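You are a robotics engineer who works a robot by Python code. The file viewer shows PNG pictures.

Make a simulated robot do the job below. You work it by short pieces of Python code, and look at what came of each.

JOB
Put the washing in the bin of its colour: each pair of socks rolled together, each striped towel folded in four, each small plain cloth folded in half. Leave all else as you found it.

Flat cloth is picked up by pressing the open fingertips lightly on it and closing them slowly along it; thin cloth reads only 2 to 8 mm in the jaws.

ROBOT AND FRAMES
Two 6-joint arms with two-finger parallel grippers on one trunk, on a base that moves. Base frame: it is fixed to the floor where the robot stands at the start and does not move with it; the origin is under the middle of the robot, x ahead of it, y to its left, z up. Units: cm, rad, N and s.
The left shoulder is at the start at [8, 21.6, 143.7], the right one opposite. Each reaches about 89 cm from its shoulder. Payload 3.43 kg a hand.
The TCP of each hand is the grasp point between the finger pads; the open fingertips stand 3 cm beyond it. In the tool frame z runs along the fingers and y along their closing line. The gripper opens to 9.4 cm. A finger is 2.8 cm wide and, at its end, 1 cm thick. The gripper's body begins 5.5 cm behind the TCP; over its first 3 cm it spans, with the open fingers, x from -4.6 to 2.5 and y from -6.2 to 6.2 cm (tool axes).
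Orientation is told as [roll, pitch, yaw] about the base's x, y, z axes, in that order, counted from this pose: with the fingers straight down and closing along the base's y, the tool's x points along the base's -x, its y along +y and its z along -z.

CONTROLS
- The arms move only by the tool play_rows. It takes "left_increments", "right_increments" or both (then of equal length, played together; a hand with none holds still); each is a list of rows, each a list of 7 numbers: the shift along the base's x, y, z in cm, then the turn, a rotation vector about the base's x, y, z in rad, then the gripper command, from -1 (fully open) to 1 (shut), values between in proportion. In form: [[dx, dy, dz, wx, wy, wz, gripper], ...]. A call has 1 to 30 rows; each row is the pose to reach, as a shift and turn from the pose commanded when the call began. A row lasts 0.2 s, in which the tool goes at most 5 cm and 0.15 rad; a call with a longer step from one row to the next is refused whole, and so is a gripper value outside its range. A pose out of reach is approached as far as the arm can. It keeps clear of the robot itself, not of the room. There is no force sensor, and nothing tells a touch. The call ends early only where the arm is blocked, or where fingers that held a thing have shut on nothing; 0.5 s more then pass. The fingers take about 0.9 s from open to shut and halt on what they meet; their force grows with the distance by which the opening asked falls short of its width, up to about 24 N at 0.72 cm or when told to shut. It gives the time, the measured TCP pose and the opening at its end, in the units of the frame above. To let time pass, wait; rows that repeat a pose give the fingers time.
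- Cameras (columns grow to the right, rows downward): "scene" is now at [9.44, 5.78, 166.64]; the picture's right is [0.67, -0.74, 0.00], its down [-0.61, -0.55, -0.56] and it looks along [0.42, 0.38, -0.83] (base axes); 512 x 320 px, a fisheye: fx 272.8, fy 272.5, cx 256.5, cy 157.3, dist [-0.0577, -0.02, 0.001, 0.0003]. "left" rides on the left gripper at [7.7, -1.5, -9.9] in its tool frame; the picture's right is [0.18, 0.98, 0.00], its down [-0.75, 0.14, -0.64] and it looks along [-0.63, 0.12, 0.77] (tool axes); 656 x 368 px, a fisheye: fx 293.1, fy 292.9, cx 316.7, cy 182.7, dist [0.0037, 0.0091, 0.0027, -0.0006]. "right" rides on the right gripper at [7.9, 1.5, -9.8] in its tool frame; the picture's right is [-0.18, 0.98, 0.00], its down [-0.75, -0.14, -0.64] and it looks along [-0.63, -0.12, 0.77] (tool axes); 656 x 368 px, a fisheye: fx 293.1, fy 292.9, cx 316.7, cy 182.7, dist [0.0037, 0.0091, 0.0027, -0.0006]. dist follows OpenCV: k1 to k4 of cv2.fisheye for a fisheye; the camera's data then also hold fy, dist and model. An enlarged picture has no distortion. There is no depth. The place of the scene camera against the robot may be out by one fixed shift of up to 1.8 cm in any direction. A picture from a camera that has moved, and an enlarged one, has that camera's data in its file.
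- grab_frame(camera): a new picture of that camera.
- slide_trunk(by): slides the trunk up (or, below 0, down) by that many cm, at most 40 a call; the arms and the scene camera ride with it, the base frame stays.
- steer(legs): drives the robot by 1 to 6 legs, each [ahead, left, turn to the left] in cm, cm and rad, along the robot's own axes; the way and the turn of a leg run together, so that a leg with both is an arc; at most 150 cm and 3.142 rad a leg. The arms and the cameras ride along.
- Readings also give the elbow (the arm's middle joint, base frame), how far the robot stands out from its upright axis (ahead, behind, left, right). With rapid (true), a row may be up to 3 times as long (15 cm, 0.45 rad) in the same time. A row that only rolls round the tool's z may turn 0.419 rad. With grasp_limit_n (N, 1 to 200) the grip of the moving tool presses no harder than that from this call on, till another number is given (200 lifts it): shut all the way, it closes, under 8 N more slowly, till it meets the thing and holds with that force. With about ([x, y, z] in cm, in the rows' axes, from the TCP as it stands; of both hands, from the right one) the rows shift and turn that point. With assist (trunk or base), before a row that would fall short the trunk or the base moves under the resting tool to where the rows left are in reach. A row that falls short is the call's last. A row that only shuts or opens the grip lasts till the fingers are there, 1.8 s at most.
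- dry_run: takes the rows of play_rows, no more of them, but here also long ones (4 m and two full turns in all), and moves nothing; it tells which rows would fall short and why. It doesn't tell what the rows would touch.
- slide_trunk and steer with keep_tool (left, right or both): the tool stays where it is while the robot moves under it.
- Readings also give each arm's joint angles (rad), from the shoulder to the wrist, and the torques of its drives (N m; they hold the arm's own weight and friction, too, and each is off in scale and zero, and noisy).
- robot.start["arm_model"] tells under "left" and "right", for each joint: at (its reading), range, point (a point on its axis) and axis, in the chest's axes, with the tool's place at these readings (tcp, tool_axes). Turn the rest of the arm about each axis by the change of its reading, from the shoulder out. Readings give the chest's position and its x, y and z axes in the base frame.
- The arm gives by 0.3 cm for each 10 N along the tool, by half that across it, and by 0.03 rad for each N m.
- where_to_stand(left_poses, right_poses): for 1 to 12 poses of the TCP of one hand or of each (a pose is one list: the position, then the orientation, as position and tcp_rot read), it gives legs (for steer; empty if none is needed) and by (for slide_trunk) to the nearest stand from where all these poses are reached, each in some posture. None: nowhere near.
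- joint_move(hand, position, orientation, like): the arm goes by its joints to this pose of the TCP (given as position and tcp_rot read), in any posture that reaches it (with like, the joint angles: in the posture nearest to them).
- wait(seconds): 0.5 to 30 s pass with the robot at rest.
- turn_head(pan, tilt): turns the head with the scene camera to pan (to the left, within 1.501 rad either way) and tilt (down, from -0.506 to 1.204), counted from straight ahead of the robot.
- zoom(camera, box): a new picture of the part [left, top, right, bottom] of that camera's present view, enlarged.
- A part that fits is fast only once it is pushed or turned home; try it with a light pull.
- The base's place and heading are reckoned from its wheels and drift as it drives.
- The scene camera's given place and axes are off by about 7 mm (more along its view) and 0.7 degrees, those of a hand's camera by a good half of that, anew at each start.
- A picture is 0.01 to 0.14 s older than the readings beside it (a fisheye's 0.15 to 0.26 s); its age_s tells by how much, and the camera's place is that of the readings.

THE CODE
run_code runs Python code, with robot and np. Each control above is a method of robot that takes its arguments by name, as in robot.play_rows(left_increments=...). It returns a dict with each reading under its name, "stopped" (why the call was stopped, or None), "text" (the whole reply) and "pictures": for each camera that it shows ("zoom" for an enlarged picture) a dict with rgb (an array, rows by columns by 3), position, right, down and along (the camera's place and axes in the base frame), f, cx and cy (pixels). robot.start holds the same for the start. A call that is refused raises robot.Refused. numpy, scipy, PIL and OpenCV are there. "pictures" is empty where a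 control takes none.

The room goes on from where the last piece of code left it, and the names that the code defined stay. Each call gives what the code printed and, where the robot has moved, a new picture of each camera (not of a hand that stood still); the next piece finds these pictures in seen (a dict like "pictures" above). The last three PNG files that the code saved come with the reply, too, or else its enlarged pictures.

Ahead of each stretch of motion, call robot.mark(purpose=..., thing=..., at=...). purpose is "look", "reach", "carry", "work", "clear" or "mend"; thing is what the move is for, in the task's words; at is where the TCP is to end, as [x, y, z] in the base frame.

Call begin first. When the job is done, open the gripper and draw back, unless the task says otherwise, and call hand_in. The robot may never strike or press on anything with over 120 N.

Request:
begin()

```text
The code runs in /workdir/runs/start0.
clock: 0.0
left_position: [33.79, 42.77, 96.94]
left_tcp_rot: [0.0, -0.002, -0.002]
left_grip_width: 9.4
left_joint angles: [0.689, -0.019, 0.0, 2.026, 0.0, -2.005, -0.689]
left_joint torques: [0.4, 7.81, 0.0, 6.87, 0.01, -0.02, -0.06]
left_elbow: [10.3, 23.5, 107.4]
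right_position: [45.69, 5.98, 92.13]
right_tcp_rot: [0.003, -0.005, 0.003]
right_grip_width: 9.4
right_joint angles: [-0.632, 0.312, 0.0, 1.445, 0.0, -1.752, 0.628]
right_joint torques: [0.05, 14.51, 0.14, 9.04, -0.08, -0.07, -0.07]
right_elbow: [19.8, -12.9, 110.4]
trunk travel left (down, up): [-76.9, 7.1]
robot x, y, heading: [0.12, 0.24, -0.001]
stands out: [51.0, 33.0, 49.0, 31.0]
chest position: [0.03, 0.01, 143.71]
chest axes: [[1.0, 0.0, -0.0002], [0.0, 1.0, -0.0001], [0.0002, 0.0001, 1.0]]
head pan, tilt: [0.731, 0.97]
at 0 s; pictures: scene, right, left
```

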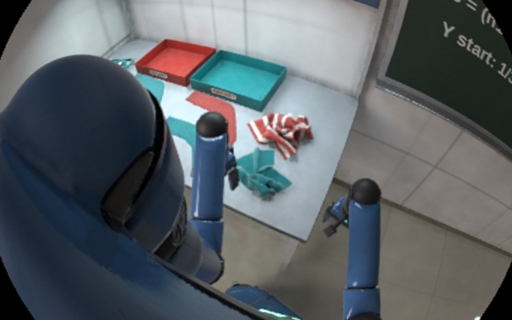

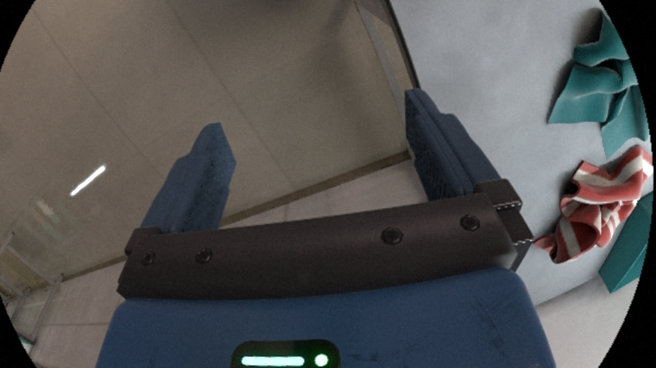

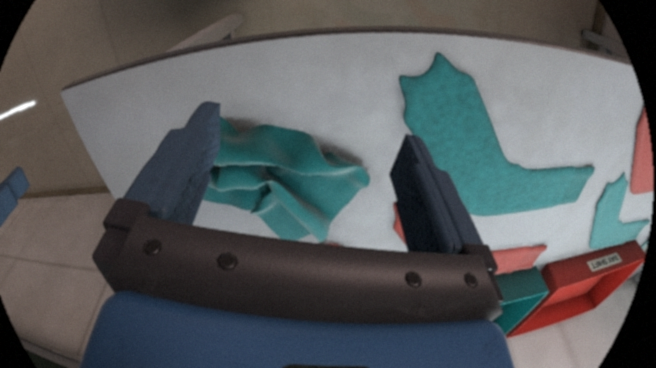

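```python
import json
print(robot.start.keys())
for k,v in robot.start.items():
    if k not in('pictures','text'): print(k, v)
for c,p in robot.start['pictures'].items():
    print(c,{k:v for k,v in p.items() if k!='rgb'})
r=robot.zoom(camera='scene',box=[90,20,370,250])
print(r['text'])
print({k:v for k,v in r['pictures']['zoom'].items() if k!='rgb'}, r['pictures']['zoom']['rgb'].shape)
```

```text
dict_keys(['stopped', 'text', 'clock', 'left_position', 'left_tcp_rot', 'left_grip_width', 'left_joint angles', 'left_joint torques', 'left_elbow', 'right_position', 'right_tcp_rot', 'right_grip_width', 'right_joint angles', 'right_joint torques', 'right_elbow', 'trunk travel left (down, up)', 'robot x, y, heading', 'stands out', 'chest position', 'chest axes', 'head pan, tilt', 'pictures', 'arm_model'])
stopped None
clock 0.0
left_position [33.79, 42.77, 96.94]
left_tcp_rot [0.0, -0.002, -0.002]
left_grip_width 9.4
left_joint angles [0.689, -0.019, 0.0, 2.026, 0.0, -2.005, -0.689]
left_joint torques [0.4, 7.81, 0.0, 6.87, 0.01, -0.02, -0.06]
left_elbow [10.3, 23.5, 107.4]
right_position [45.69, 5.98, 92.13]
right_tcp_rot [0.003, -0.005, 0.003]
right_grip_width 9.4
right_joint angles [-0.632, 0.312, 0.0, 1.445, 0.0, -1.752, 0.628]
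right_joint torques [0.05, 14.51, 0.14, 9.04, -0.08, -0.07, -0.07]
right_elbow [19.8, -12.9, 110.4]
trunk travel left (down, up) [-76.9, 7.1]
robot x, y, heading [0.12, 0.24, -0.001]
stands out [51.0, 33.0, 49.0, 31.0]
chest position [0.03, 0.01, 143.71]
chest axes [[1.0, 0.0, -0.0002], [0.0, 1.0, -0.0001], [0.0002, 0.0001, 1.0]]
head pan, tilt [0.731, 0.97]
arm_model {'left': {'at': [0.68871, -0.0199, 0.0, 2.02668, 0.0007, -2.00469, -0.68975], 'range': [[-1.8675, 1.8675], [-1.15192, 2.16421], [0.0, 0.0], [0.03491, 2.56563], [-2.86234, 2.86234], [-2.00713, 2.00713], [-3.00197, 3.00197]], 'point': [[7.97, 21.55, 10.21], [7.97, 21.55, 0.02], [7.81, 21.41, -10.85], [10.28, 23.44, -36.29], [18.6, 30.29, -35.35], [33.71, 42.73, -26.23], [33.72, 42.74, -33.23]], 'axis': [[-0.0002, -0.0001, 1.0], [0.6356, -0.772, 0.0], [0.0, 0.0, 0.0], [0.6356, -0.772, 0.0], [-0.6998, -0.5761, -0.4224], [0.6353, -0.7722, 0.0007], [-0.0021, -0.0008, 1.0]], 'slides': [False, False, False, False, False, False, False], 'tcp': [33.75, 42.75, -46.73], 'tool_axes': [[-1.0, 0.0014, -0.0021], [0.0014, 1.0, 0.0008], [0.0021, 0.0008, -1.0]]}, 'right': {'at': [-0.63146, 0.31224, 0.0, 1.44601, -0.0007, -1.75249, 0.62849], 'range': [[-1.8675, 1.8675], [-1.15192, 2.16421], [0.0, 0.0], [0.03491, 2.56563], [-2.86234, 2.86234], [-2.00713, 2.00713], [-3.00197, 3.00197]], 'point': [[7.97, -21.58, 10.21], [7.97, -21.58, 0.02], [10.67, -19.6, -10.33], [19.81, -12.92, -33.33], [28.43, -6.62, -35.07], [45.55, 5.9, -31.04], [45.59, 5.92, -38.04]], 'axis': [[0.0002, 0.0001, -1.0], [0.5903, -0.8072, 0.0], [0.0, 0.0, 0.0], [0.5903, -0.8072, 0.0], [0.793, 0.5799, 0.1865], [0.5902, -0.8073, 0.0007], [0.0052, 0.0029, -1.0]], 'slides': [False, False, False, False, False, False, False], 'tcp': [45.66, 5.96, -51.54], 'tool_axes':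 [[-1.0, -0.0027, -0.0052], [-0.0027, 1.0, 0.0029], [0.0052, 0.0029, -1.0]]}}
scene {'position': array([  9.44,   5.78, 166.64]), 'right': array([ 0.6684, -0.7438,  0.    ]), 'down': array([-0.6141, -0.5517, -0.5644]), 'along': array([ 0.4198,  0.3773, -0.8255]), 'f': 272.8, 'cx': 256.5, 'cy': 157.3, 'fy': 272.5, 'dist': array([-0.0577, -0.02  ,  0.001 ,  0.0003]), 'model': 'fisheye', 'age_s': 0.227}
right {'position': array([ 37.81,   7.48, 101.89]), 'right': array([0.1831, 0.9831, 0.0032]), 'down': array([ 0.7512, -0.142 ,  0.6447]), 'along': array([ 0.6343, -0.1157, -0.7645]), 'f': 293.1, 'cx': 316.7, 'cy': 182.7, 'fy': 292.9, 'dist': array([ 0.0037,  0.0091,  0.0027, -0.0006]), 'model': 'fisheye', 'age_s': 0.244}
left {'position': array([ 26.08,  41.23, 106.94]), 'right': array([-1.811e-01,  9.835e-01,  3.000e-04]), 'down': array([0.7533, 0.1386, 0.6428]), 'along': array([ 0.6322,  0.1167, -0.766 ]), 'f': 293.1, 'cx': 316.7, 'cy': 182.7, 'fy': 292.9, 'dist': array([ 0.0037,  0.0091,  0.0027, -0.0006]), 'model': 'fisheye', 'age_s': 0.212}
1.38 times; it has an f, cx and cy of its own
{'position': array([  9.44,   5.78, 166.64]), 'right': array([ 0.6684, -0.7438,  0.    ]), 'down': array([-0.6141, -0.5517, -0.5644]), 'along': array([ 0.4198,  0.3773, -0.8255]), 'f': 377.7, 'cx': 319.9, 'cy': 306.5, 'age_s': 0.227} (512, 512, 3)
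at 0 s; pictures: 002_zoom.png
```

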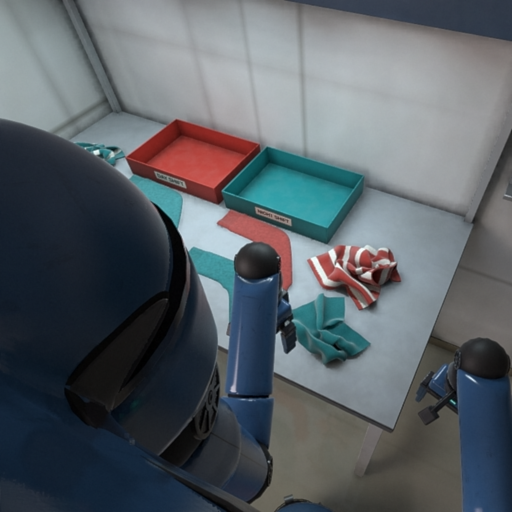

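```python
import cv2, time
from PIL import Image, ImageDraw
from scipy.spatial.transform import Rotation as Rot
np.set_printoptions(precision=2,suppress=True,linewidth=150)
def ray(p,u,v):
    if p.get('model')=='fisheye':
        x=(u-p['cx'])/p['f']; y=(v-p['cy'])/p['fy']
        td=np.hypot(x,y); k=p['dist']; th=td
        for i in range(20):
            g=th*(1+k[0]*th**2+k[1]*th**4+k[2]*th**6+k[3]*th**8)-td
            dg=1+3*k[0]*th**2+5*k[1]*th**4+7*k[2]*th**6+9*k[3]*th**8
            th-=g/dg
        s=np.sin(th)/max(td,1e-9)
        d=np.array([x*s,y*s,np.cos(th)])
    else:
        d=np.array([(u-p['cx'])/p['f'],(v-p['cy'])/p.get('fy',p['f']),1.0])
    d=d[0]*np.array(p['right'])+d[1]*np.array(p['down'])+d[2]*np.array(p['along'])
    return d/np.linalg.norm(d)
def hit(p,u,v,z):
    d=ray(p,u,v); o=np.array(p['position'],float); return o+d*(z-o[2])/d[2]
def proj(p,P):
    P=np.atleast_2d(np.array(P,float))-np.array(p['position'])
    x=P@np.array(p['right']);y=P@np.array(p['down']);z=P@np.array(p['along'])
    if p.get('model')=='fisheye':
        r=np.hypot(x,y);th=np.arctan2(r,z);k=p['dist']
        td=th*(1+k[0]*th**2+k[1]*th**4+k[2]*th**6+k[3]*th**8)
        td=np.where(th>1.45,100,td)
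        s=td/np.maximum(r,1e-9)
        return np.stack([p['cx']+p['f']*x*s,p['cy']+p['fy']*y*s],1)
    z=np.where(z<1e-3,1e-3,z)
    return np.stack([p['cx']+p['f']*x/z,p['cy']+p.get('fy',p['f'])*y/z],1)
def tri(obs):
    A=np.zeros((3,3));b=np.zeros(3)
    for p,u,v in obs:
        d=ray(p,u,v);M=np.eye(3)-np.outer(d,d);A+=M;b+=M@np.array(p['position'])
    X=np.linalg.solve(A,b)
    res=[np.linalg.norm(np.cross(X-np.array(p['position']),ray(p,u,v))) for p,u,v in obs]
    return X,np.array(res)
S=robot.start['pictures']
print(tri([(S['scene'],305,241),(S['left'],62,91)]))
print(tri([(S['scene'],305,241),(S['left'],62,91),(S['right'],420,90)]))
for nm,c,b in [('a','left',[0,0,330,200]),('b','left',[330,0,656,300]),('c','right',[330,0,656,330])]:
    r=robot.zoom(camera=c,box=b)
    print({k:v for k,v in r['pictures']['zoom'].items() if k!='rgb'})
```

```text
(array([39.69, 10.98, 79.16]), array([0.19, 0.19]))
(array([41.29, 12.09, 81.96]), array([2.89, 2.54, 5.16]))
{'position': array([ 26.08,  41.23, 106.94]), 'right': array([-0.18,  0.98,  0.  ]), 'down': array([0.75, 0.14, 0.64]), 'along': array([ 0.63,  0.12, -0.77]), 'f': 292.5, 'cx': 627.2, 'cy': 627.2, 'age_s': 0.212}
{'position': array([ 26.08,  41.23, 106.94]), 'right': array([-0.18,  0.98,  0.  ]), 'down': array([0.75, 0.14, 0.64]), 'along': array([ 0.63,  0.12, -0.77]), 'f': 152.9, 'cx': 327.8, 'cy': 327.8, 'age_s': 0.212}
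{'position': array([ 37.81,   7.48, 101.89]), 'right': array([0.18, 0.98, 0.  ]), 'down': array([ 0.75, -0.14,  0.64]), 'along': array([ 0.63, -0.12, -0.76]), 'f': 152.9, 'cx': 327.8, 'cy': 327.8, 'age_s': 0.244}
at 0 s; pictures: 003_zoom.png, 004_zoom.png, 005_zoom.png
```

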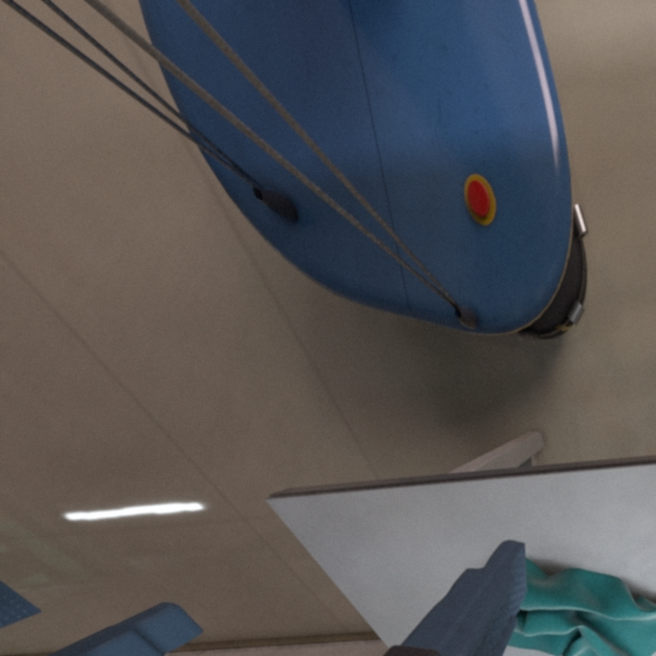

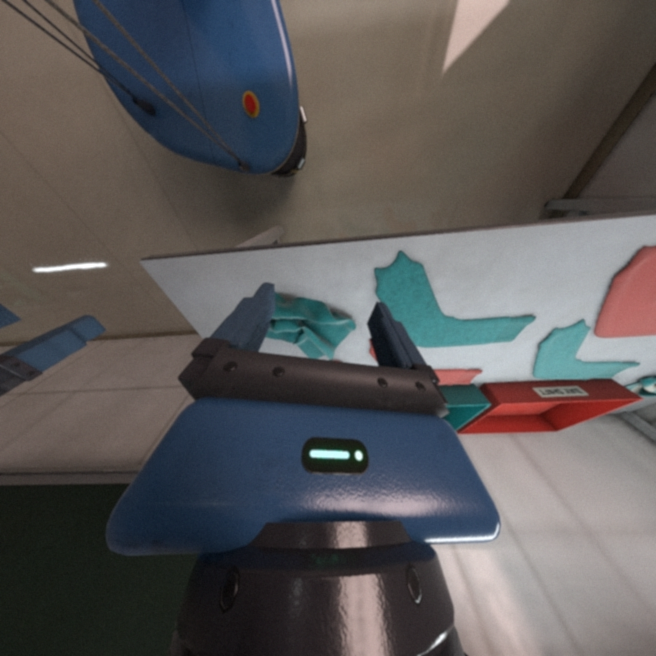

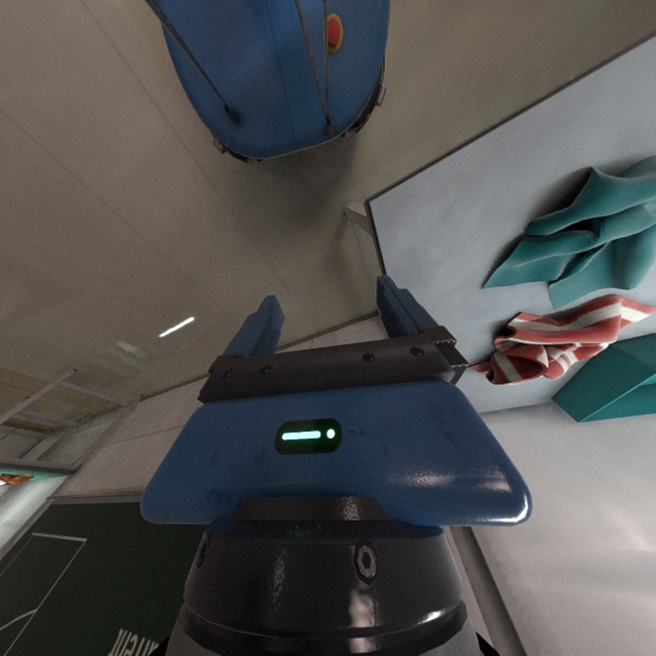

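```python
def ortho(p,z,x0,x1,y0,y1,s=5,grid=10,name=None,fr=None):
    # image up = +x, left = +y (in frame fr=(origin xy, angle))
    H=int((x1-x0)*s);W=int((y1-y0)*s)
    xs=x1-(np.arange(H)+.5)/s; ys=y1-(np.arange(W)+.5)/s
    X,Y=np.meshgrid(xs,ys,indexing='ij')
    if fr is not None:
        o,a=fr; X,Y=o[0]+X*np.cos(a)-Y*np.sin(a),o[1]+X*np.sin(a)+Y*np.cos(a)
    uv=proj(p,np.stack([X.ravel(),Y.ravel(),np.full(X.size,z)],1)).astype(np.float32)
    im=cv2.remap(np.ascontiguousarray(p['rgb']),uv[:,0].reshape(H,W),uv[:,1].reshape(H,W),cv2.INTER_CUBIC)
    im=Image.fromarray(im)
    if grid:
        d=ImageDraw.Draw(im,'RGBA')
        for x in np.arange(np.ceil(x0/grid)*grid,x1,grid):
            d.line([(0,(x1-x)*s),(W,(x1-x)*s)],fill=(255,255,0,70));d.text((2,(x1-x)*s-11),'%g'%x,fill=(255,255,0,255))
        for y in np.arange(np.ceil(y0/grid)*grid,y1,grid):
            d.line([((y1-y)*s,0),((y1-y)*s,H)],fill=(255,255,0,70));d.text(((y1-y)*s+2,2),'%g'%y,fill=(255,255,0,255))
    if name: im.save(name)
    return im
ortho(S['scene'],79,-40,120,0,170,name='o1.png')
ortho(S['left'],79,-40,120,0,170,name='o2.png')
```

```text
at 0 s; pictures: o1.png, o2.png
```

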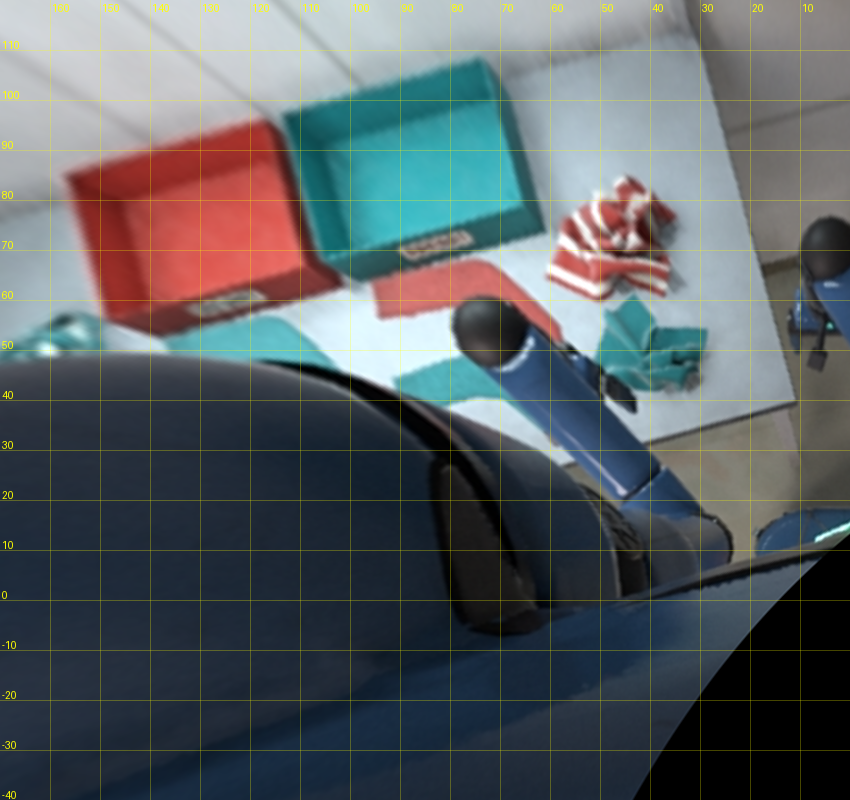

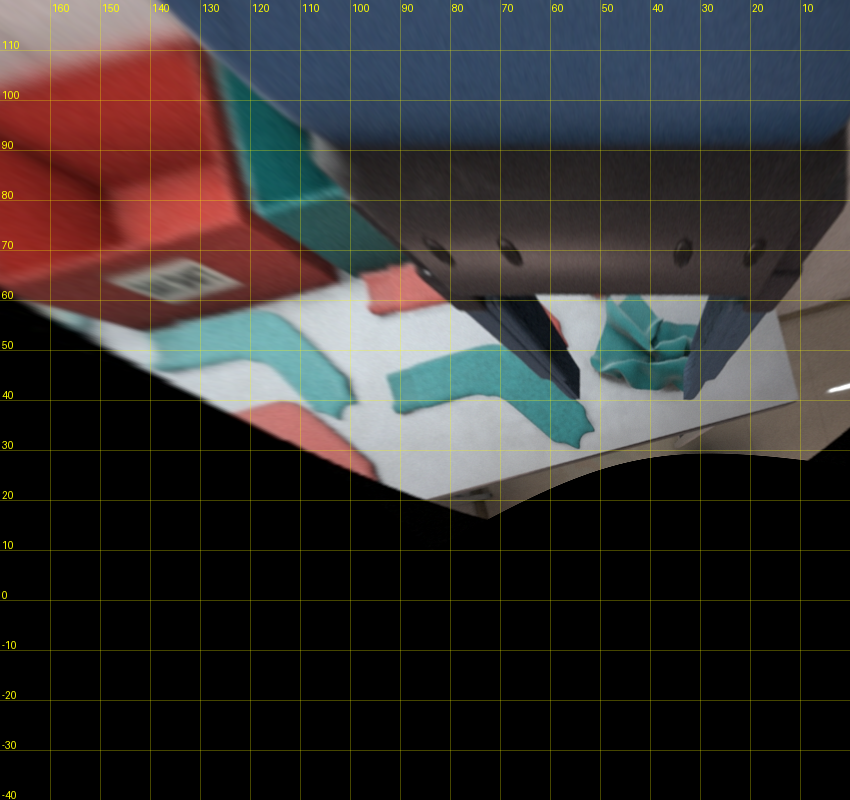

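```python
z1=robot.zoom(camera='left',box=[330,0,656,300])['pictures']['zoom']
z2=robot.zoom(camera='right',box=[330,0,656,330])['pictures']['zoom']
ortho(z1,0,-80,100,-50,200,s=3.5,grid=20,name='o1.png')
ortho(z2,0,-80,100,-50,200,s=3.5,grid=20,name='o2.png')
a=hit(S['left'],62,91,79.16); b=hit(S['left'],628,64,79.16); c=hit(S['left'],330,33,79.16)
print(a,b,c,np.arctan2(-(b-a)[0],(b-a)[1]))
```

```text
[39.91 10.93 79.16] [20.34 83.65 79.16] [31.04 43.4  79.16] 0.26290188567704587
at 0 s; pictures: o1.png, o2.png
```

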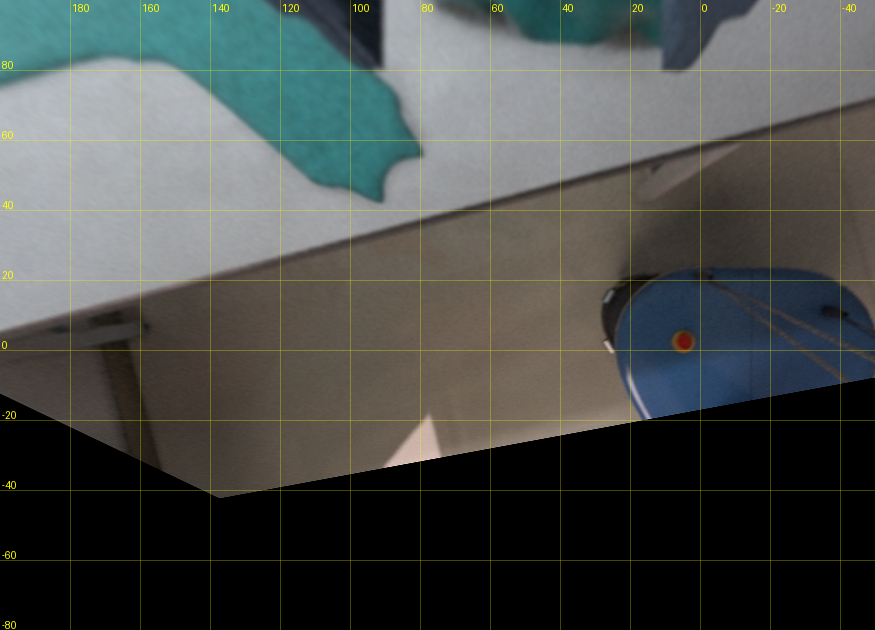

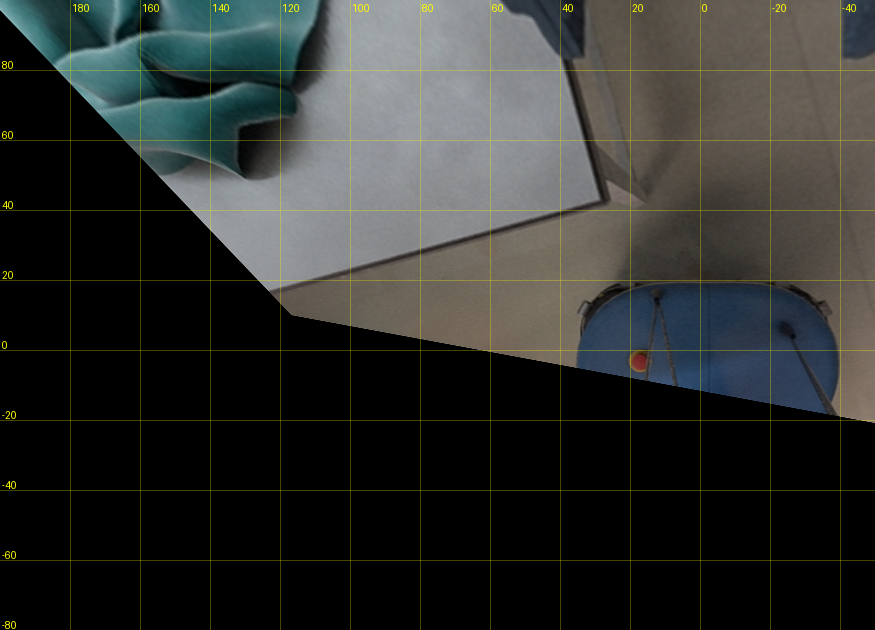

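```python
TO=np.array([39.8,11.0]); TA=0.263; ZT=79.2
def Rz(a): return np.array([[np.cos(a),-np.sin(a),0],[np.sin(a),np.cos(a),0],[0,0,1]])
def t2b(P):
    P=np.array(P,float); return Rz(TA)@P+np.array([TO[0],TO[1],0])
def b2t(P):
    P=np.array(P,float); return Rz(-TA)@(P-np.array([TO[0],TO[1],0]))
last=robot.start
def upd(r):
    global last
    last={**last,**{k:v for k,v in r.items() if k!='pictures'}}
    if r.get('stopped'): print('STOPPED',r['stopped'])
    return r
def drive(X,Y,dth=0,**kw):
    x,y,h=last['robot x, y, heading']
    g=t2b([X,Y,0]); th=TA+dth-h
    d=Rz(-h-th/2)@(g-np.array([x,y,0]))
    k=1 if abs(th)<1e-4 else (th/2)/np.sin(th/2)
    return upd(robot.steer(legs=[[float(d[0]*k),float(d[1]*k),float(th)]],**kw))
robot.mark(purpose='reach',thing='socks',at=list(t2b([5,85,95])))
r=drive(-31,85); print(r['text'])
r=upd(robot.turn_head(pan=0,tilt=1.0)); print(r['text'])
```

```text
clock: 5.8
left_position: [10.46, 135.33, 96.99]
left_tcp_rot: [0.002, -0.002, 0.251]
left_grip_width: 9.4
left_joint angles: [0.689, -0.021, 0.0, 2.026, 0.0, -2.005, -0.689]
left_joint torques: [0.28, 7.64, -0.06, 7.05, -0.04, 0.04, -0.03]
left_elbow: [-7.5, 110.8, 107.4]
right_position: [31.21, 102.72, 92.15]
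right_tcp_rot: [0.004, -0.005, 0.257]
right_grip_width: 9.4
right_joint angles: [-0.632, 0.312, 0.0, 1.445, 0.0, -1.752, 0.628]
right_joint torques: [0.09, 14.24, 0.01, 9.34, -0.02, 0.0, -0.08]
right_elbow: [10.9, 78.0, 110.4]
trunk travel left (down, up): [-76.9, 7.1]
robot x, y, heading: [-11.32, 85.82, 0.253]
stands out: [51.0, 34.0, 49.0, 34.0]
chest position: [-11.49, 85.44, 143.71]
chest axes: [[0.968, 0.2508, -0.0001], [-0.2508, 0.968, 0.001], [0.0004, -0.0009, 1.0]]
head pan, tilt: [0.731, 0.97]
clock: 7.3
left_position: [10.42, 135.46, 96.94]
left_tcp_rot: [0.0, -0.002, 0.253]
left_grip_width: 9.4
left_joint angles: [0.689, -0.021, 0.0, 2.026, 0.0, -2.005, -0.689]
left_joint torques: [0.39, 7.82, -0.08, 6.88, 0.01, -0.01, -0.04]
left_elbow: [-7.5, 110.9, 107.4]
right_position: [31.18, 102.86, 92.14]
right_tcp_rot: [0.002, -0.005, 0.257]
right_grip_width: 9.4
right_joint angles: [-0.632, 0.312, 0.0, 1.445, 0.0, -1.752, 0.628]
right_joint torques: [0.1, 14.38, 0.17, 8.95, -0.08, -0.08, -0.06]
right_elbow: [10.9, 78.1, 110.4]
trunk travel left (down, up): [-76.9, 7.1]
robot x, y, heading: [-11.33, 85.85, 0.253]
stands out: [51.0, 34.0, 49.0, 34.0]
chest position: [-11.53, 85.62, 143.71]
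chest axes: [[0.968, 0.2509, -0.0002], [-0.2509, 0.968, -0.0002], [0.0001, 0.0002, 1.0]]
head pan, tilt: [0.002, 1.0]
at 7 s; pictures: scene, right, left
```

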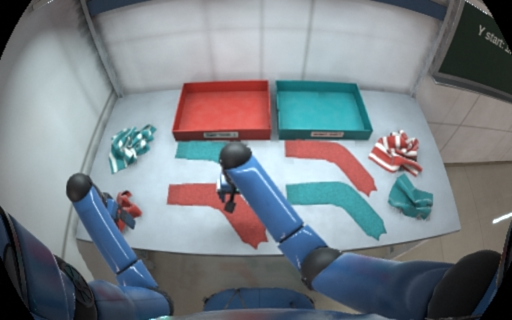

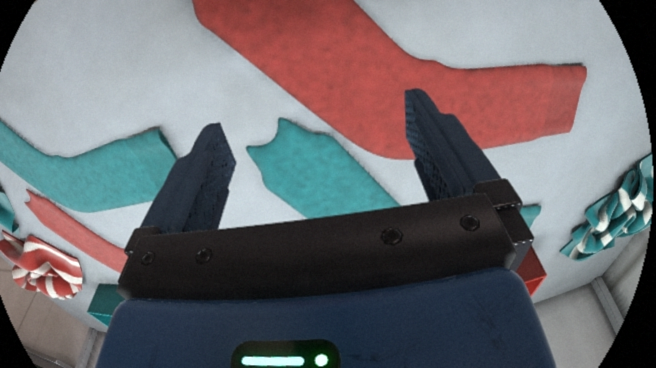

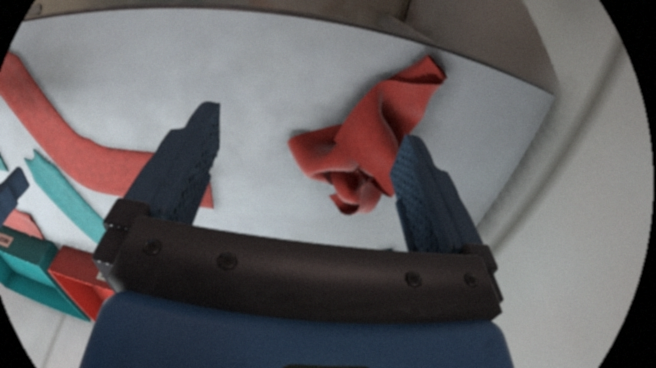

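```python
def zm(cam,box):
    return robot.zoom(camera=cam,box=[int(b) for b in box])['pictures']['zoom']
def tortho(p,X0,X1,Y0,Y1,s=6,grid=10,name=None,z=None):
    return ortho(p,ZT if z is None else z,X0,X1,Y0,Y1,s=s,grid=grid,name=name,fr=(TO,TA))
pL=zm('scene',[70,70,290,270]); pR=zm('scene',[250,70,470,270])
Image.fromarray(pL['rgb']).resize((1024,1024),Image.LANCZOS).save('a.png')
Image.fromarray(pR['rgb']).resize((1024,1024),Image.LANCZOS).save('b.png')
tortho(seen['scene'],-10,90,-10,175,s=6,name='o1.png')
print({k:v for k,v in seen['scene'].items() if k!='rgb'})
```

```text
{'position': array([ -0.52,  88.49, 166.38]), 'right': array([ 0.25, -0.97,  0.  ]), 'down': array([-0.81, -0.21, -0.54]), 'along': array([ 0.52,  0.14, -0.84]), 'f': 272.8, 'cx': 256.5, 'cy': 157.3, 'fy': 272.5, 'dist': array([-0.06, -0.02,  0.  ,  0.  ]), 'model': 'fisheye', 'age_s': 0.24}
at 7 s; pictures: a.png, b.png, o1.png
```

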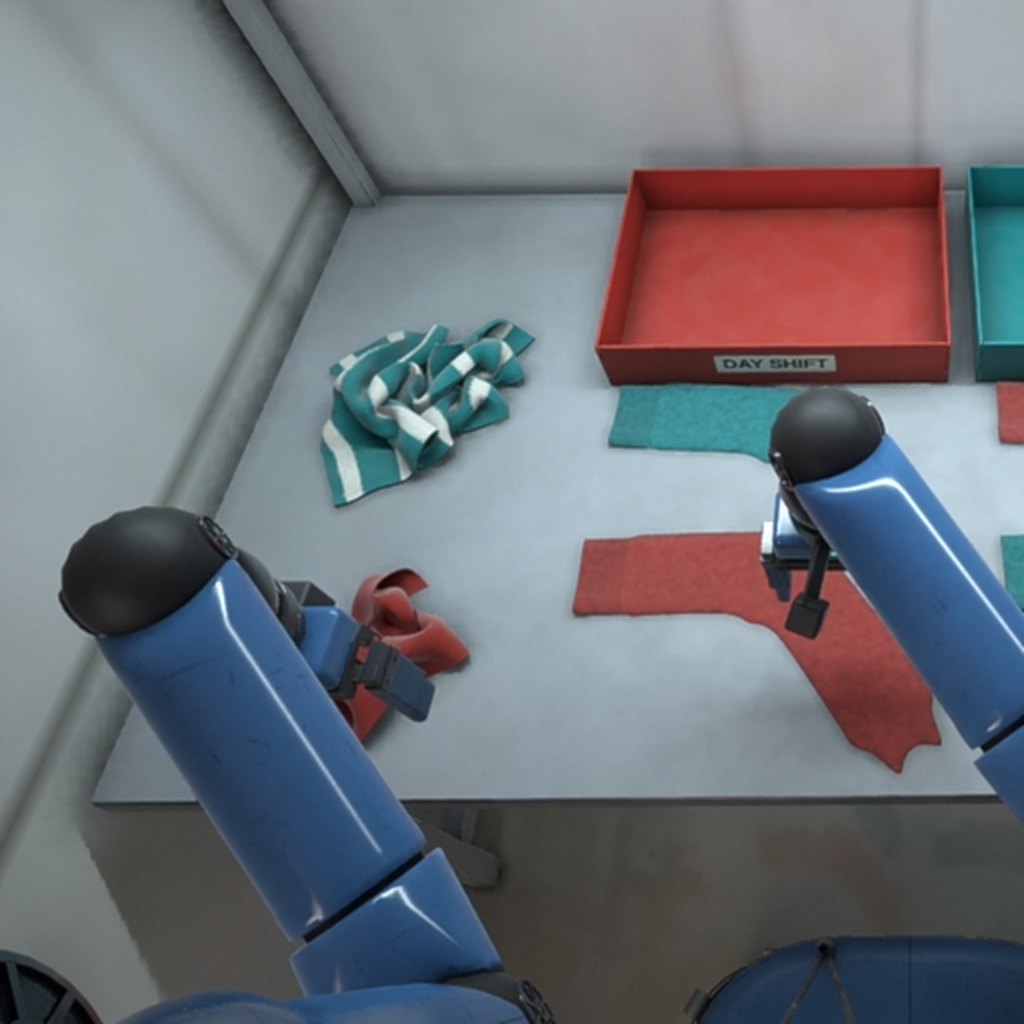

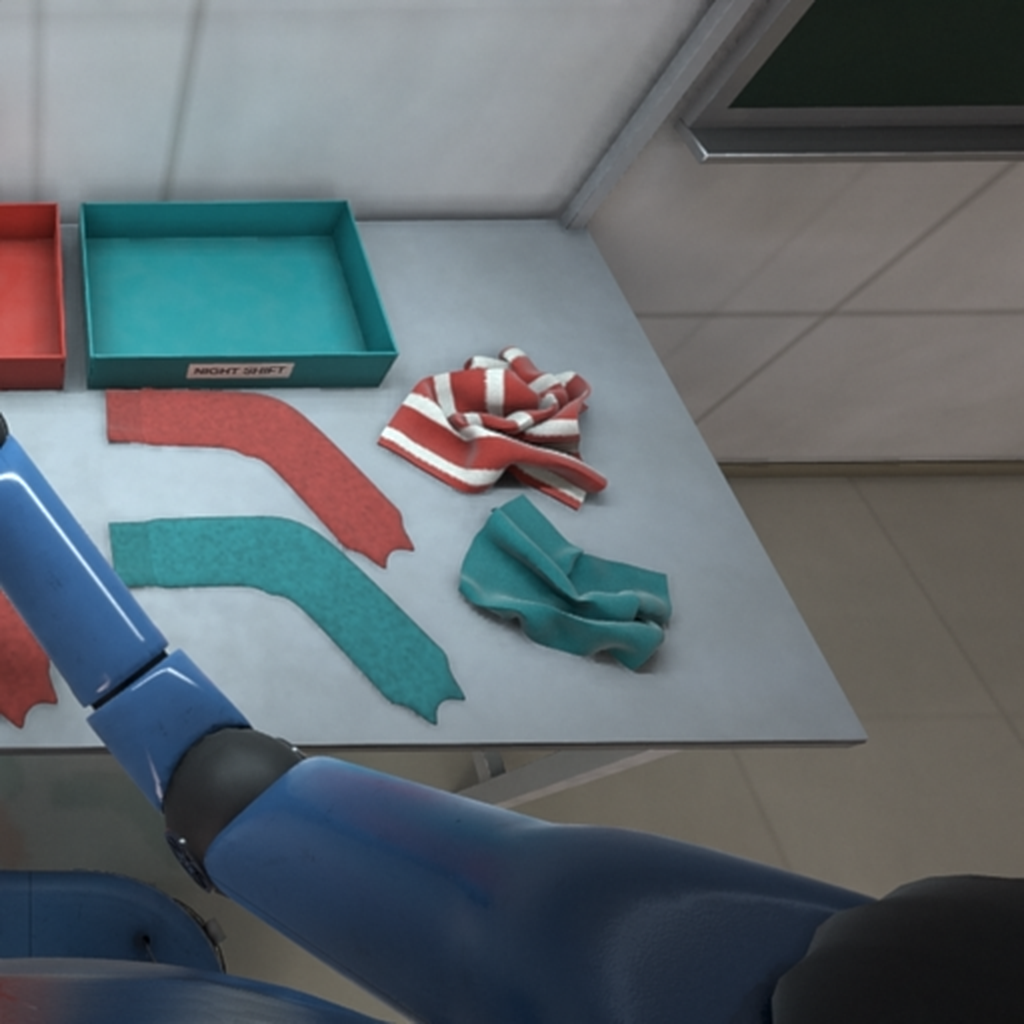

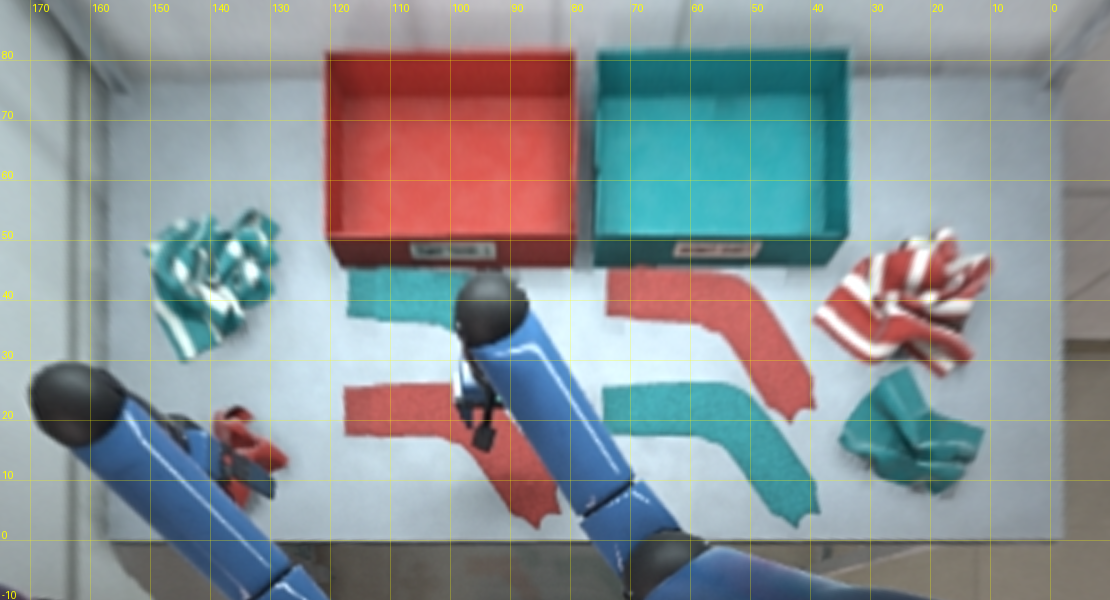

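```python
def cam(c):
    return robot.grab_frame(camera=c)['pictures'][c]
def zoomT(c,X0,X1,Y0,Y1,z=None,p=None):
    p=p or cam(c); z=ZT if z is None else z
    P=np.array([t2b([x,y,z]) for x in np.linspace(X0,X1,5) for y in np.linspace(Y0,Y1,5)])
    uv=proj(p,P); H,W=p['rgb'].shape[:2]
    b=[max(0,uv[:,0].min()-1),max(0,uv[:,1].min()-1),min(W,uv[:,0].max()+2),min(H,uv[:,1].max()+2)]
    return zm(c,b)
def view(c,X0,X1,Y0,Y1,name='v.png',s=None,grid=5,z=None):
    q=zoomT(c,X0,X1,Y0,Y1,z)
    s=s or min(1000/(Y1-Y0),900/(X1-X0))
    tortho(q,X0,X1,Y0,Y1,s=s,grid=grid,name=name,z=z)
    return q
def hitT(p,u,v,z=None): return b2t(hit(p,u,v,ZT if z is None else z))
qa=view('scene',12,48,105,125,'a.png',grid=2)
qb=view('right',12,48,105,125,'b.png',grid=2)
qc=view('left',12,48,105,125,'c.png',grid=2)
for q in (qa,qb,qc): print(b2t(q['position']),q['f'])
```

```text
[-18.79  85.31 166.38] 1464.9
[  7.7   92.49 101.91] 246.0
[ -3.74 126.35 106.94] 841.9
at 7 s; pictures: a.png, b.png, c.png
```

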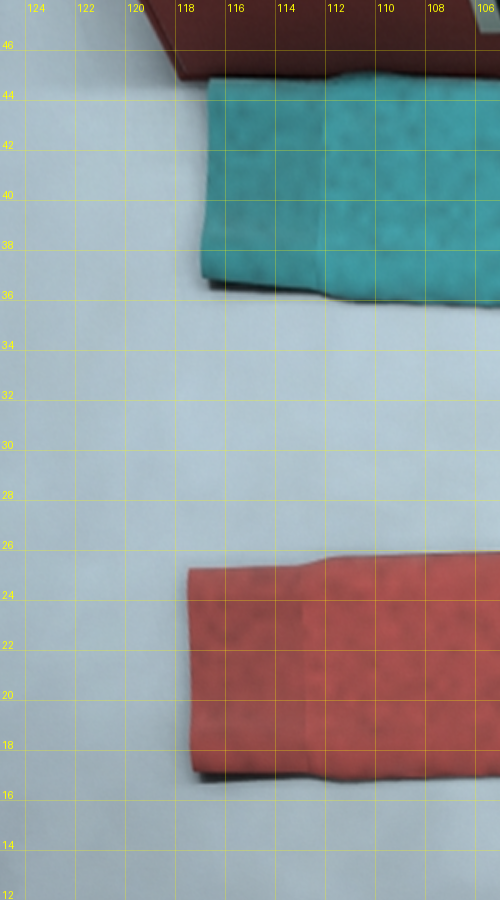

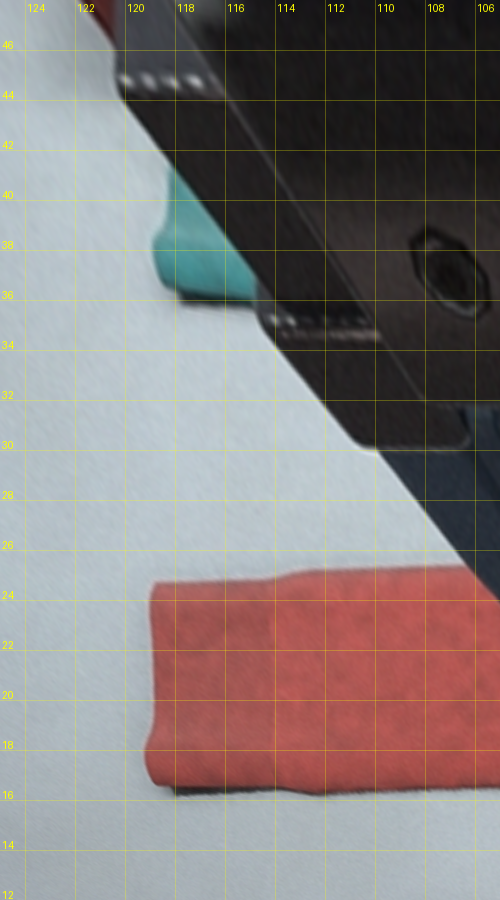

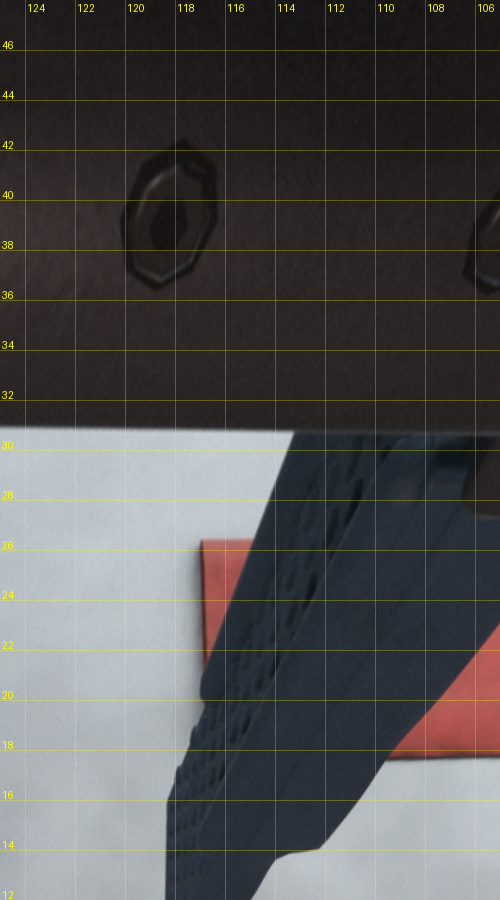

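```python
def triT(obs,z=None):
    z=ZT if z is None else z
    A=np.zeros((3,3));b=np.zeros(3);L=[]
    for p,X,Y in obs:
        o=b2t(p['position']);d=np.array([X,Y,z])-o;d/=np.linalg.norm(d);M=np.eye(3)-np.outer(d,d);A+=M;b+=M@o;L.append((o,d))
    P=np.linalg.solve(A,b); return P,np.array([np.linalg.norm(np.cross(P-o,d)) for o,d in L])
print(triT([(qa,25.25,117.45),(qb,24.7,118.9),(qc,26.4,116.95)]))
print(triT([(qb,24.7,118.9),(qc,26.4,116.95)]))
qa=view('scene',-2,30,66,98,'a.png',grid=2)
qb=view('right',-2,30,66,98,'b.png',grid=2)
qc=view('left',-2,30,66,98,'c.png',grid=2)
```

```text
(array([ 24.29, 117.3 ,  80.66]), array([0.45, 0.58, 0.43]))
(array([ 24.07, 117.51,  80.76]), array([0.44, 0.44]))
at 7 s; pictures: a.png, b.png, c.png
```

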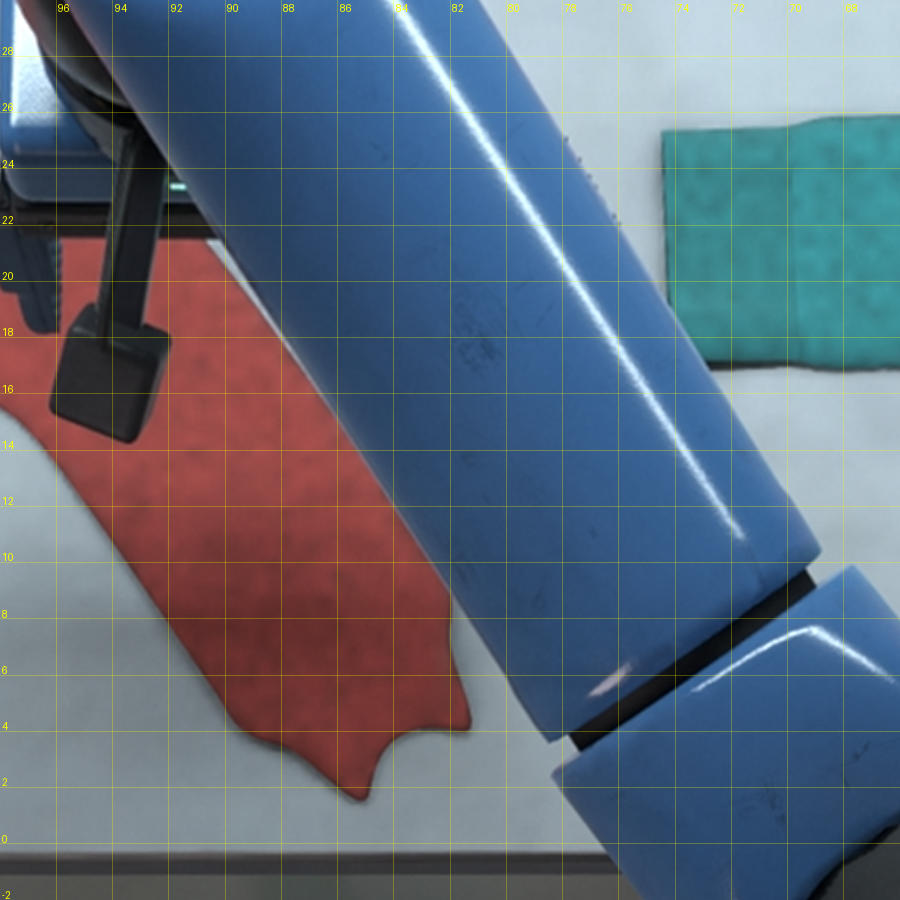

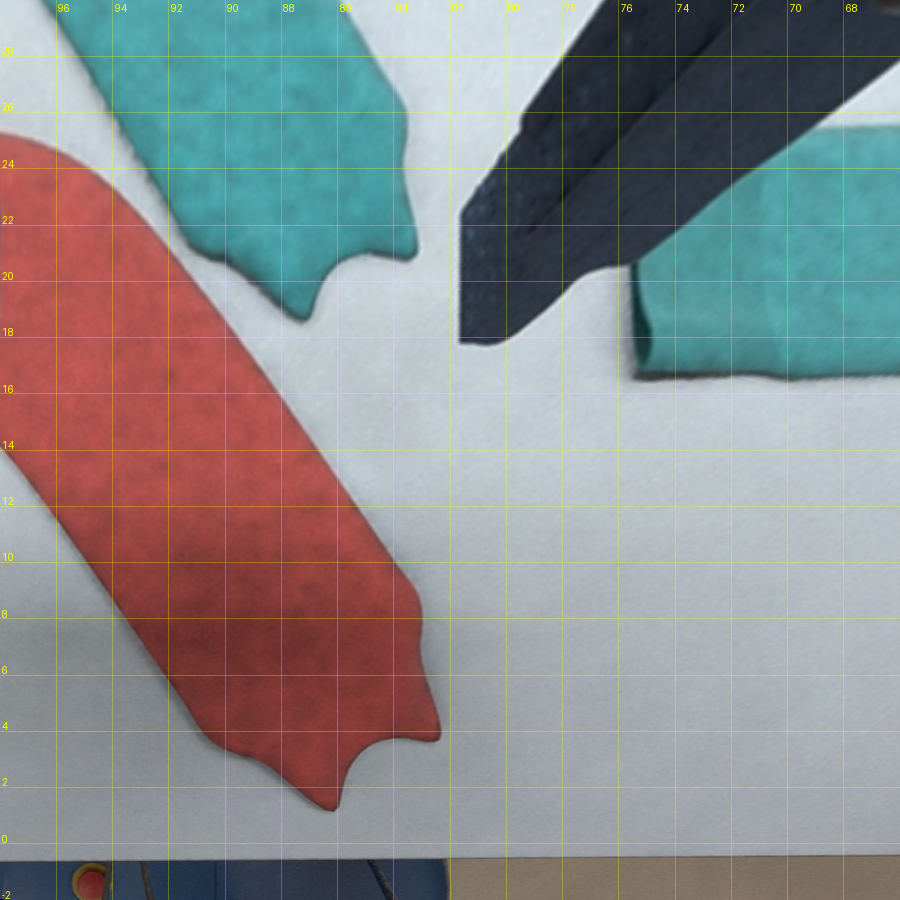

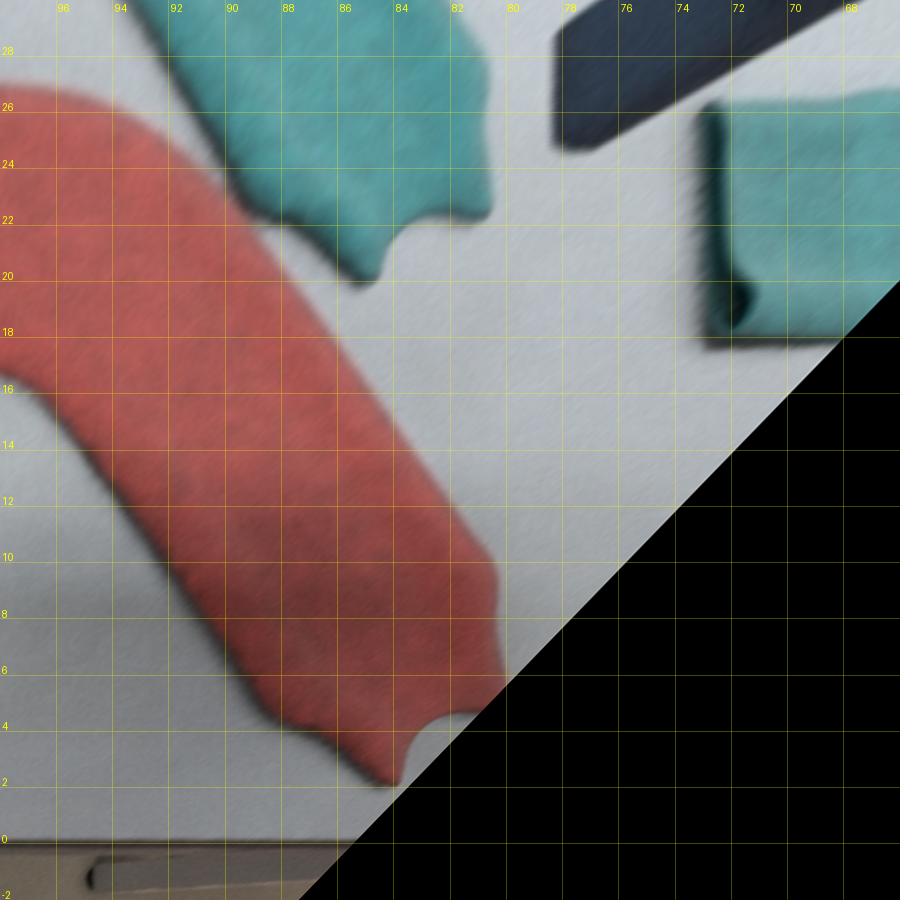

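```python
print(triT([(qa,1.5,85.2),(qb,1.15,86.2),(qc,2.0,84.1)]),triT([(qb,1.15,86.2),(qc,2.0,84.1)]))
print(triT([(qb,18.6,87.25),(qc,19.8,85.0)]),triT([(qb,20.85,83.3),(qc,22.2,80.7)]))
print(triT([(qb,16.5,75.45),(qc,17.6,72.95)]))
AM=robot.start['arm_model']
def fk_c(h,q):
    m=AM[h];R=np.eye(3);t=np.zeros(3);pts=[]
    for i in range(7):
        p=np.array(m['point'][i]);pts.append(R@p+t)
        a=np.array(m['axis'][i])
        if not a.any(): continue
        Ri=Rot.from_rotvec(a/np.linalg.norm(a)*(q[i]-m['at'][i])).as_matrix()
        t=R@(p-Ri@p)+t;R=R@Ri
    return R@np.array(m['tcp'])+t,R@np.array(m['tool_axes']).T,pts
from scipy.optimize import least_squares
IDX=[0,1,3,4,5,6]
def chestT(st=None):
    if st is None:
        return b2t(last['chest position']),Rz(-TA)@np.array(last['chest axes']).T
    return np.array(st[:3],float),Rz(st[3] if len(st)>3 else 0)
def ik(h,P,R,q0=None,st=None):
    c,C=chestT(st);Pc=C.T@(np.array(P)-c);Rc=C.T@R
    q0=np.array(last[h+'_joint angles'] if q0 is None else q0,float)
    rg=np.array(AM[h]['range'])[IDX]
    def f(x):
        q=np.zeros(7);q[IDX]=x;p,r,_=fk_c(h,q)
        return np.r_[p-Pc,30*Rot.from_matrix(r@Rc.T).as_rotvec()]
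    s=least_squares(f,np.clip(q0[IDX],rg[:,0]+1e-3,rg[:,1]-1e-3),bounds=(rg[:,0],rg[:,1]),max_nfev=40,xtol=1e-4,ftol=1e-4)
    q=np.zeros(7);q[IDX]=s.x
    return q,np.linalg.norm(s.fun)
R0=np.diag([-1.,1,-1])
def ori(yaw=0,tilt=0,tdir=0):
    # yaw (deg) of the closing line from table Y; hand body leans by tilt (deg) toward table direction tdir (deg from X)
    a=np.radians(tdir);ax=np.array([-np.sin(a),np.cos(a),0])
    return Rot.from_rotvec(ax*np.radians(tilt)).as_matrix()@Rz(np.radians(yaw))@R0
def meas(h):
    return b2t(last[h+'_position']),Rz(-TA)@Rot.from_euler('xyz',last[h+'_tcp_rot']).as_matrix()@R0
for h in('left','right'):
    P,R=meas(h);print(h,P,ik(h,P,R))
print(chestT())
qa=view('scene',0,50,35,80,'a.png',grid=5)
r=robot.zoom(camera='left',box=[0,120,100,220]);Image.fromarray(r['pictures']['zoom']['rgb']).save('b.png')
```

```text
(array([ 1.48, 85.76, 80.06]), array([0.59, 0.67, 0.36])) (array([ 1.64, 86.67, 80.89]), array([0.01, 0.01]))
(array([18.01, 87.7 , 80.96]), array([0.24, 0.24])) (array([19.97, 84.14, 81.22]), array([0.27, 0.27]))
(array([15.8 , 77.1 , 81.36]), array([0.14, 0.14]))
left [  3.99 127.82  96.94] (array([ 0.69, -0.02,  0.  ,  2.03,  0.  , -2.  , -0.69]), np.float64(1.4578189643454663e-09))
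right [15.56 90.94 92.14] (array([-0.63,  0.31,  0.  ,  1.44, -0.  , -1.75,  0.63]), np.float64(3.2757164237146896e-09))
(array([-30.17,  85.4 , 143.71]), array([[ 1.  ,  0.01,  0.  ],
       [-0.01,  1.  ,  0.  ],
       [-0.  , -0.  ,  1.  ]]))
at 7 s; pictures: a.png, b.png
```

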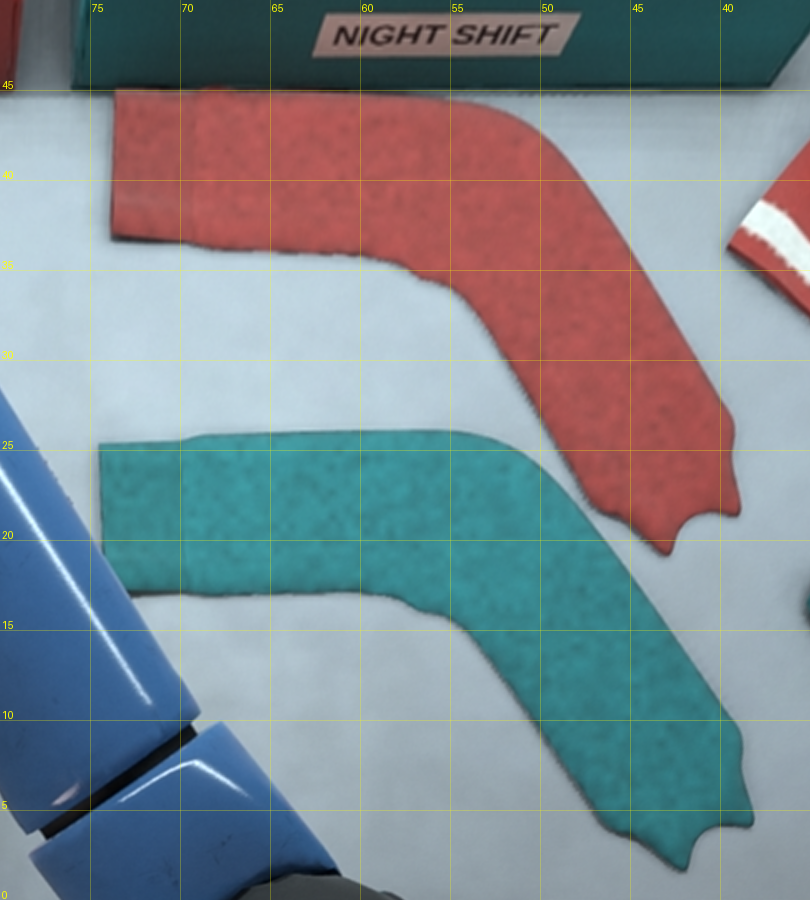

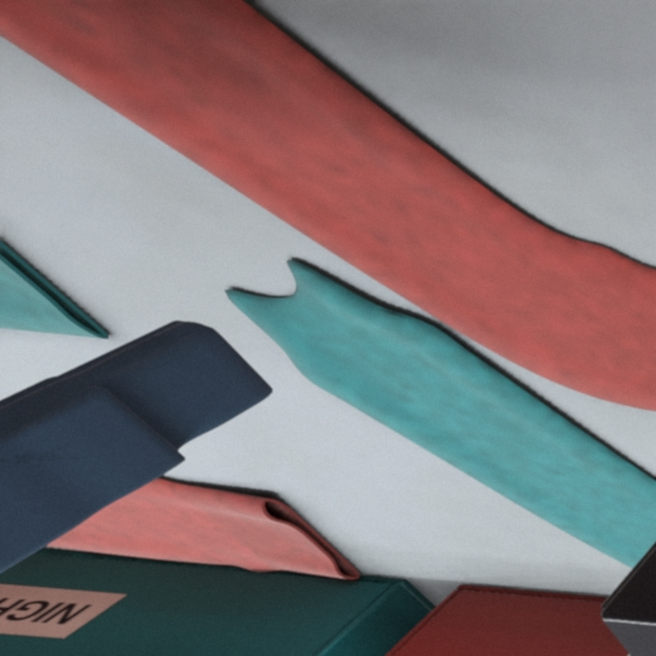

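```python
a=robot.zoom(camera='right',box=[0,0,656,368])['pictures']['zoom'];Image.fromarray(a['rgb']).save('a.png')
b=robot.zoom(camera='left',box=[0,0,656,368])['pictures']['zoom'];Image.fromarray(b['rgb']).save('b.png')
c=robot.zoom(camera='scene',box=[156,220,356,320])['pictures']['zoom'];Image.fromarray(c['rgb']).save('c.png')
print(a['f'],b['f'],c['f'])
```

```text
152.9 152.9 550.3
at 7 s; pictures: a.png, b.png, c.png
```

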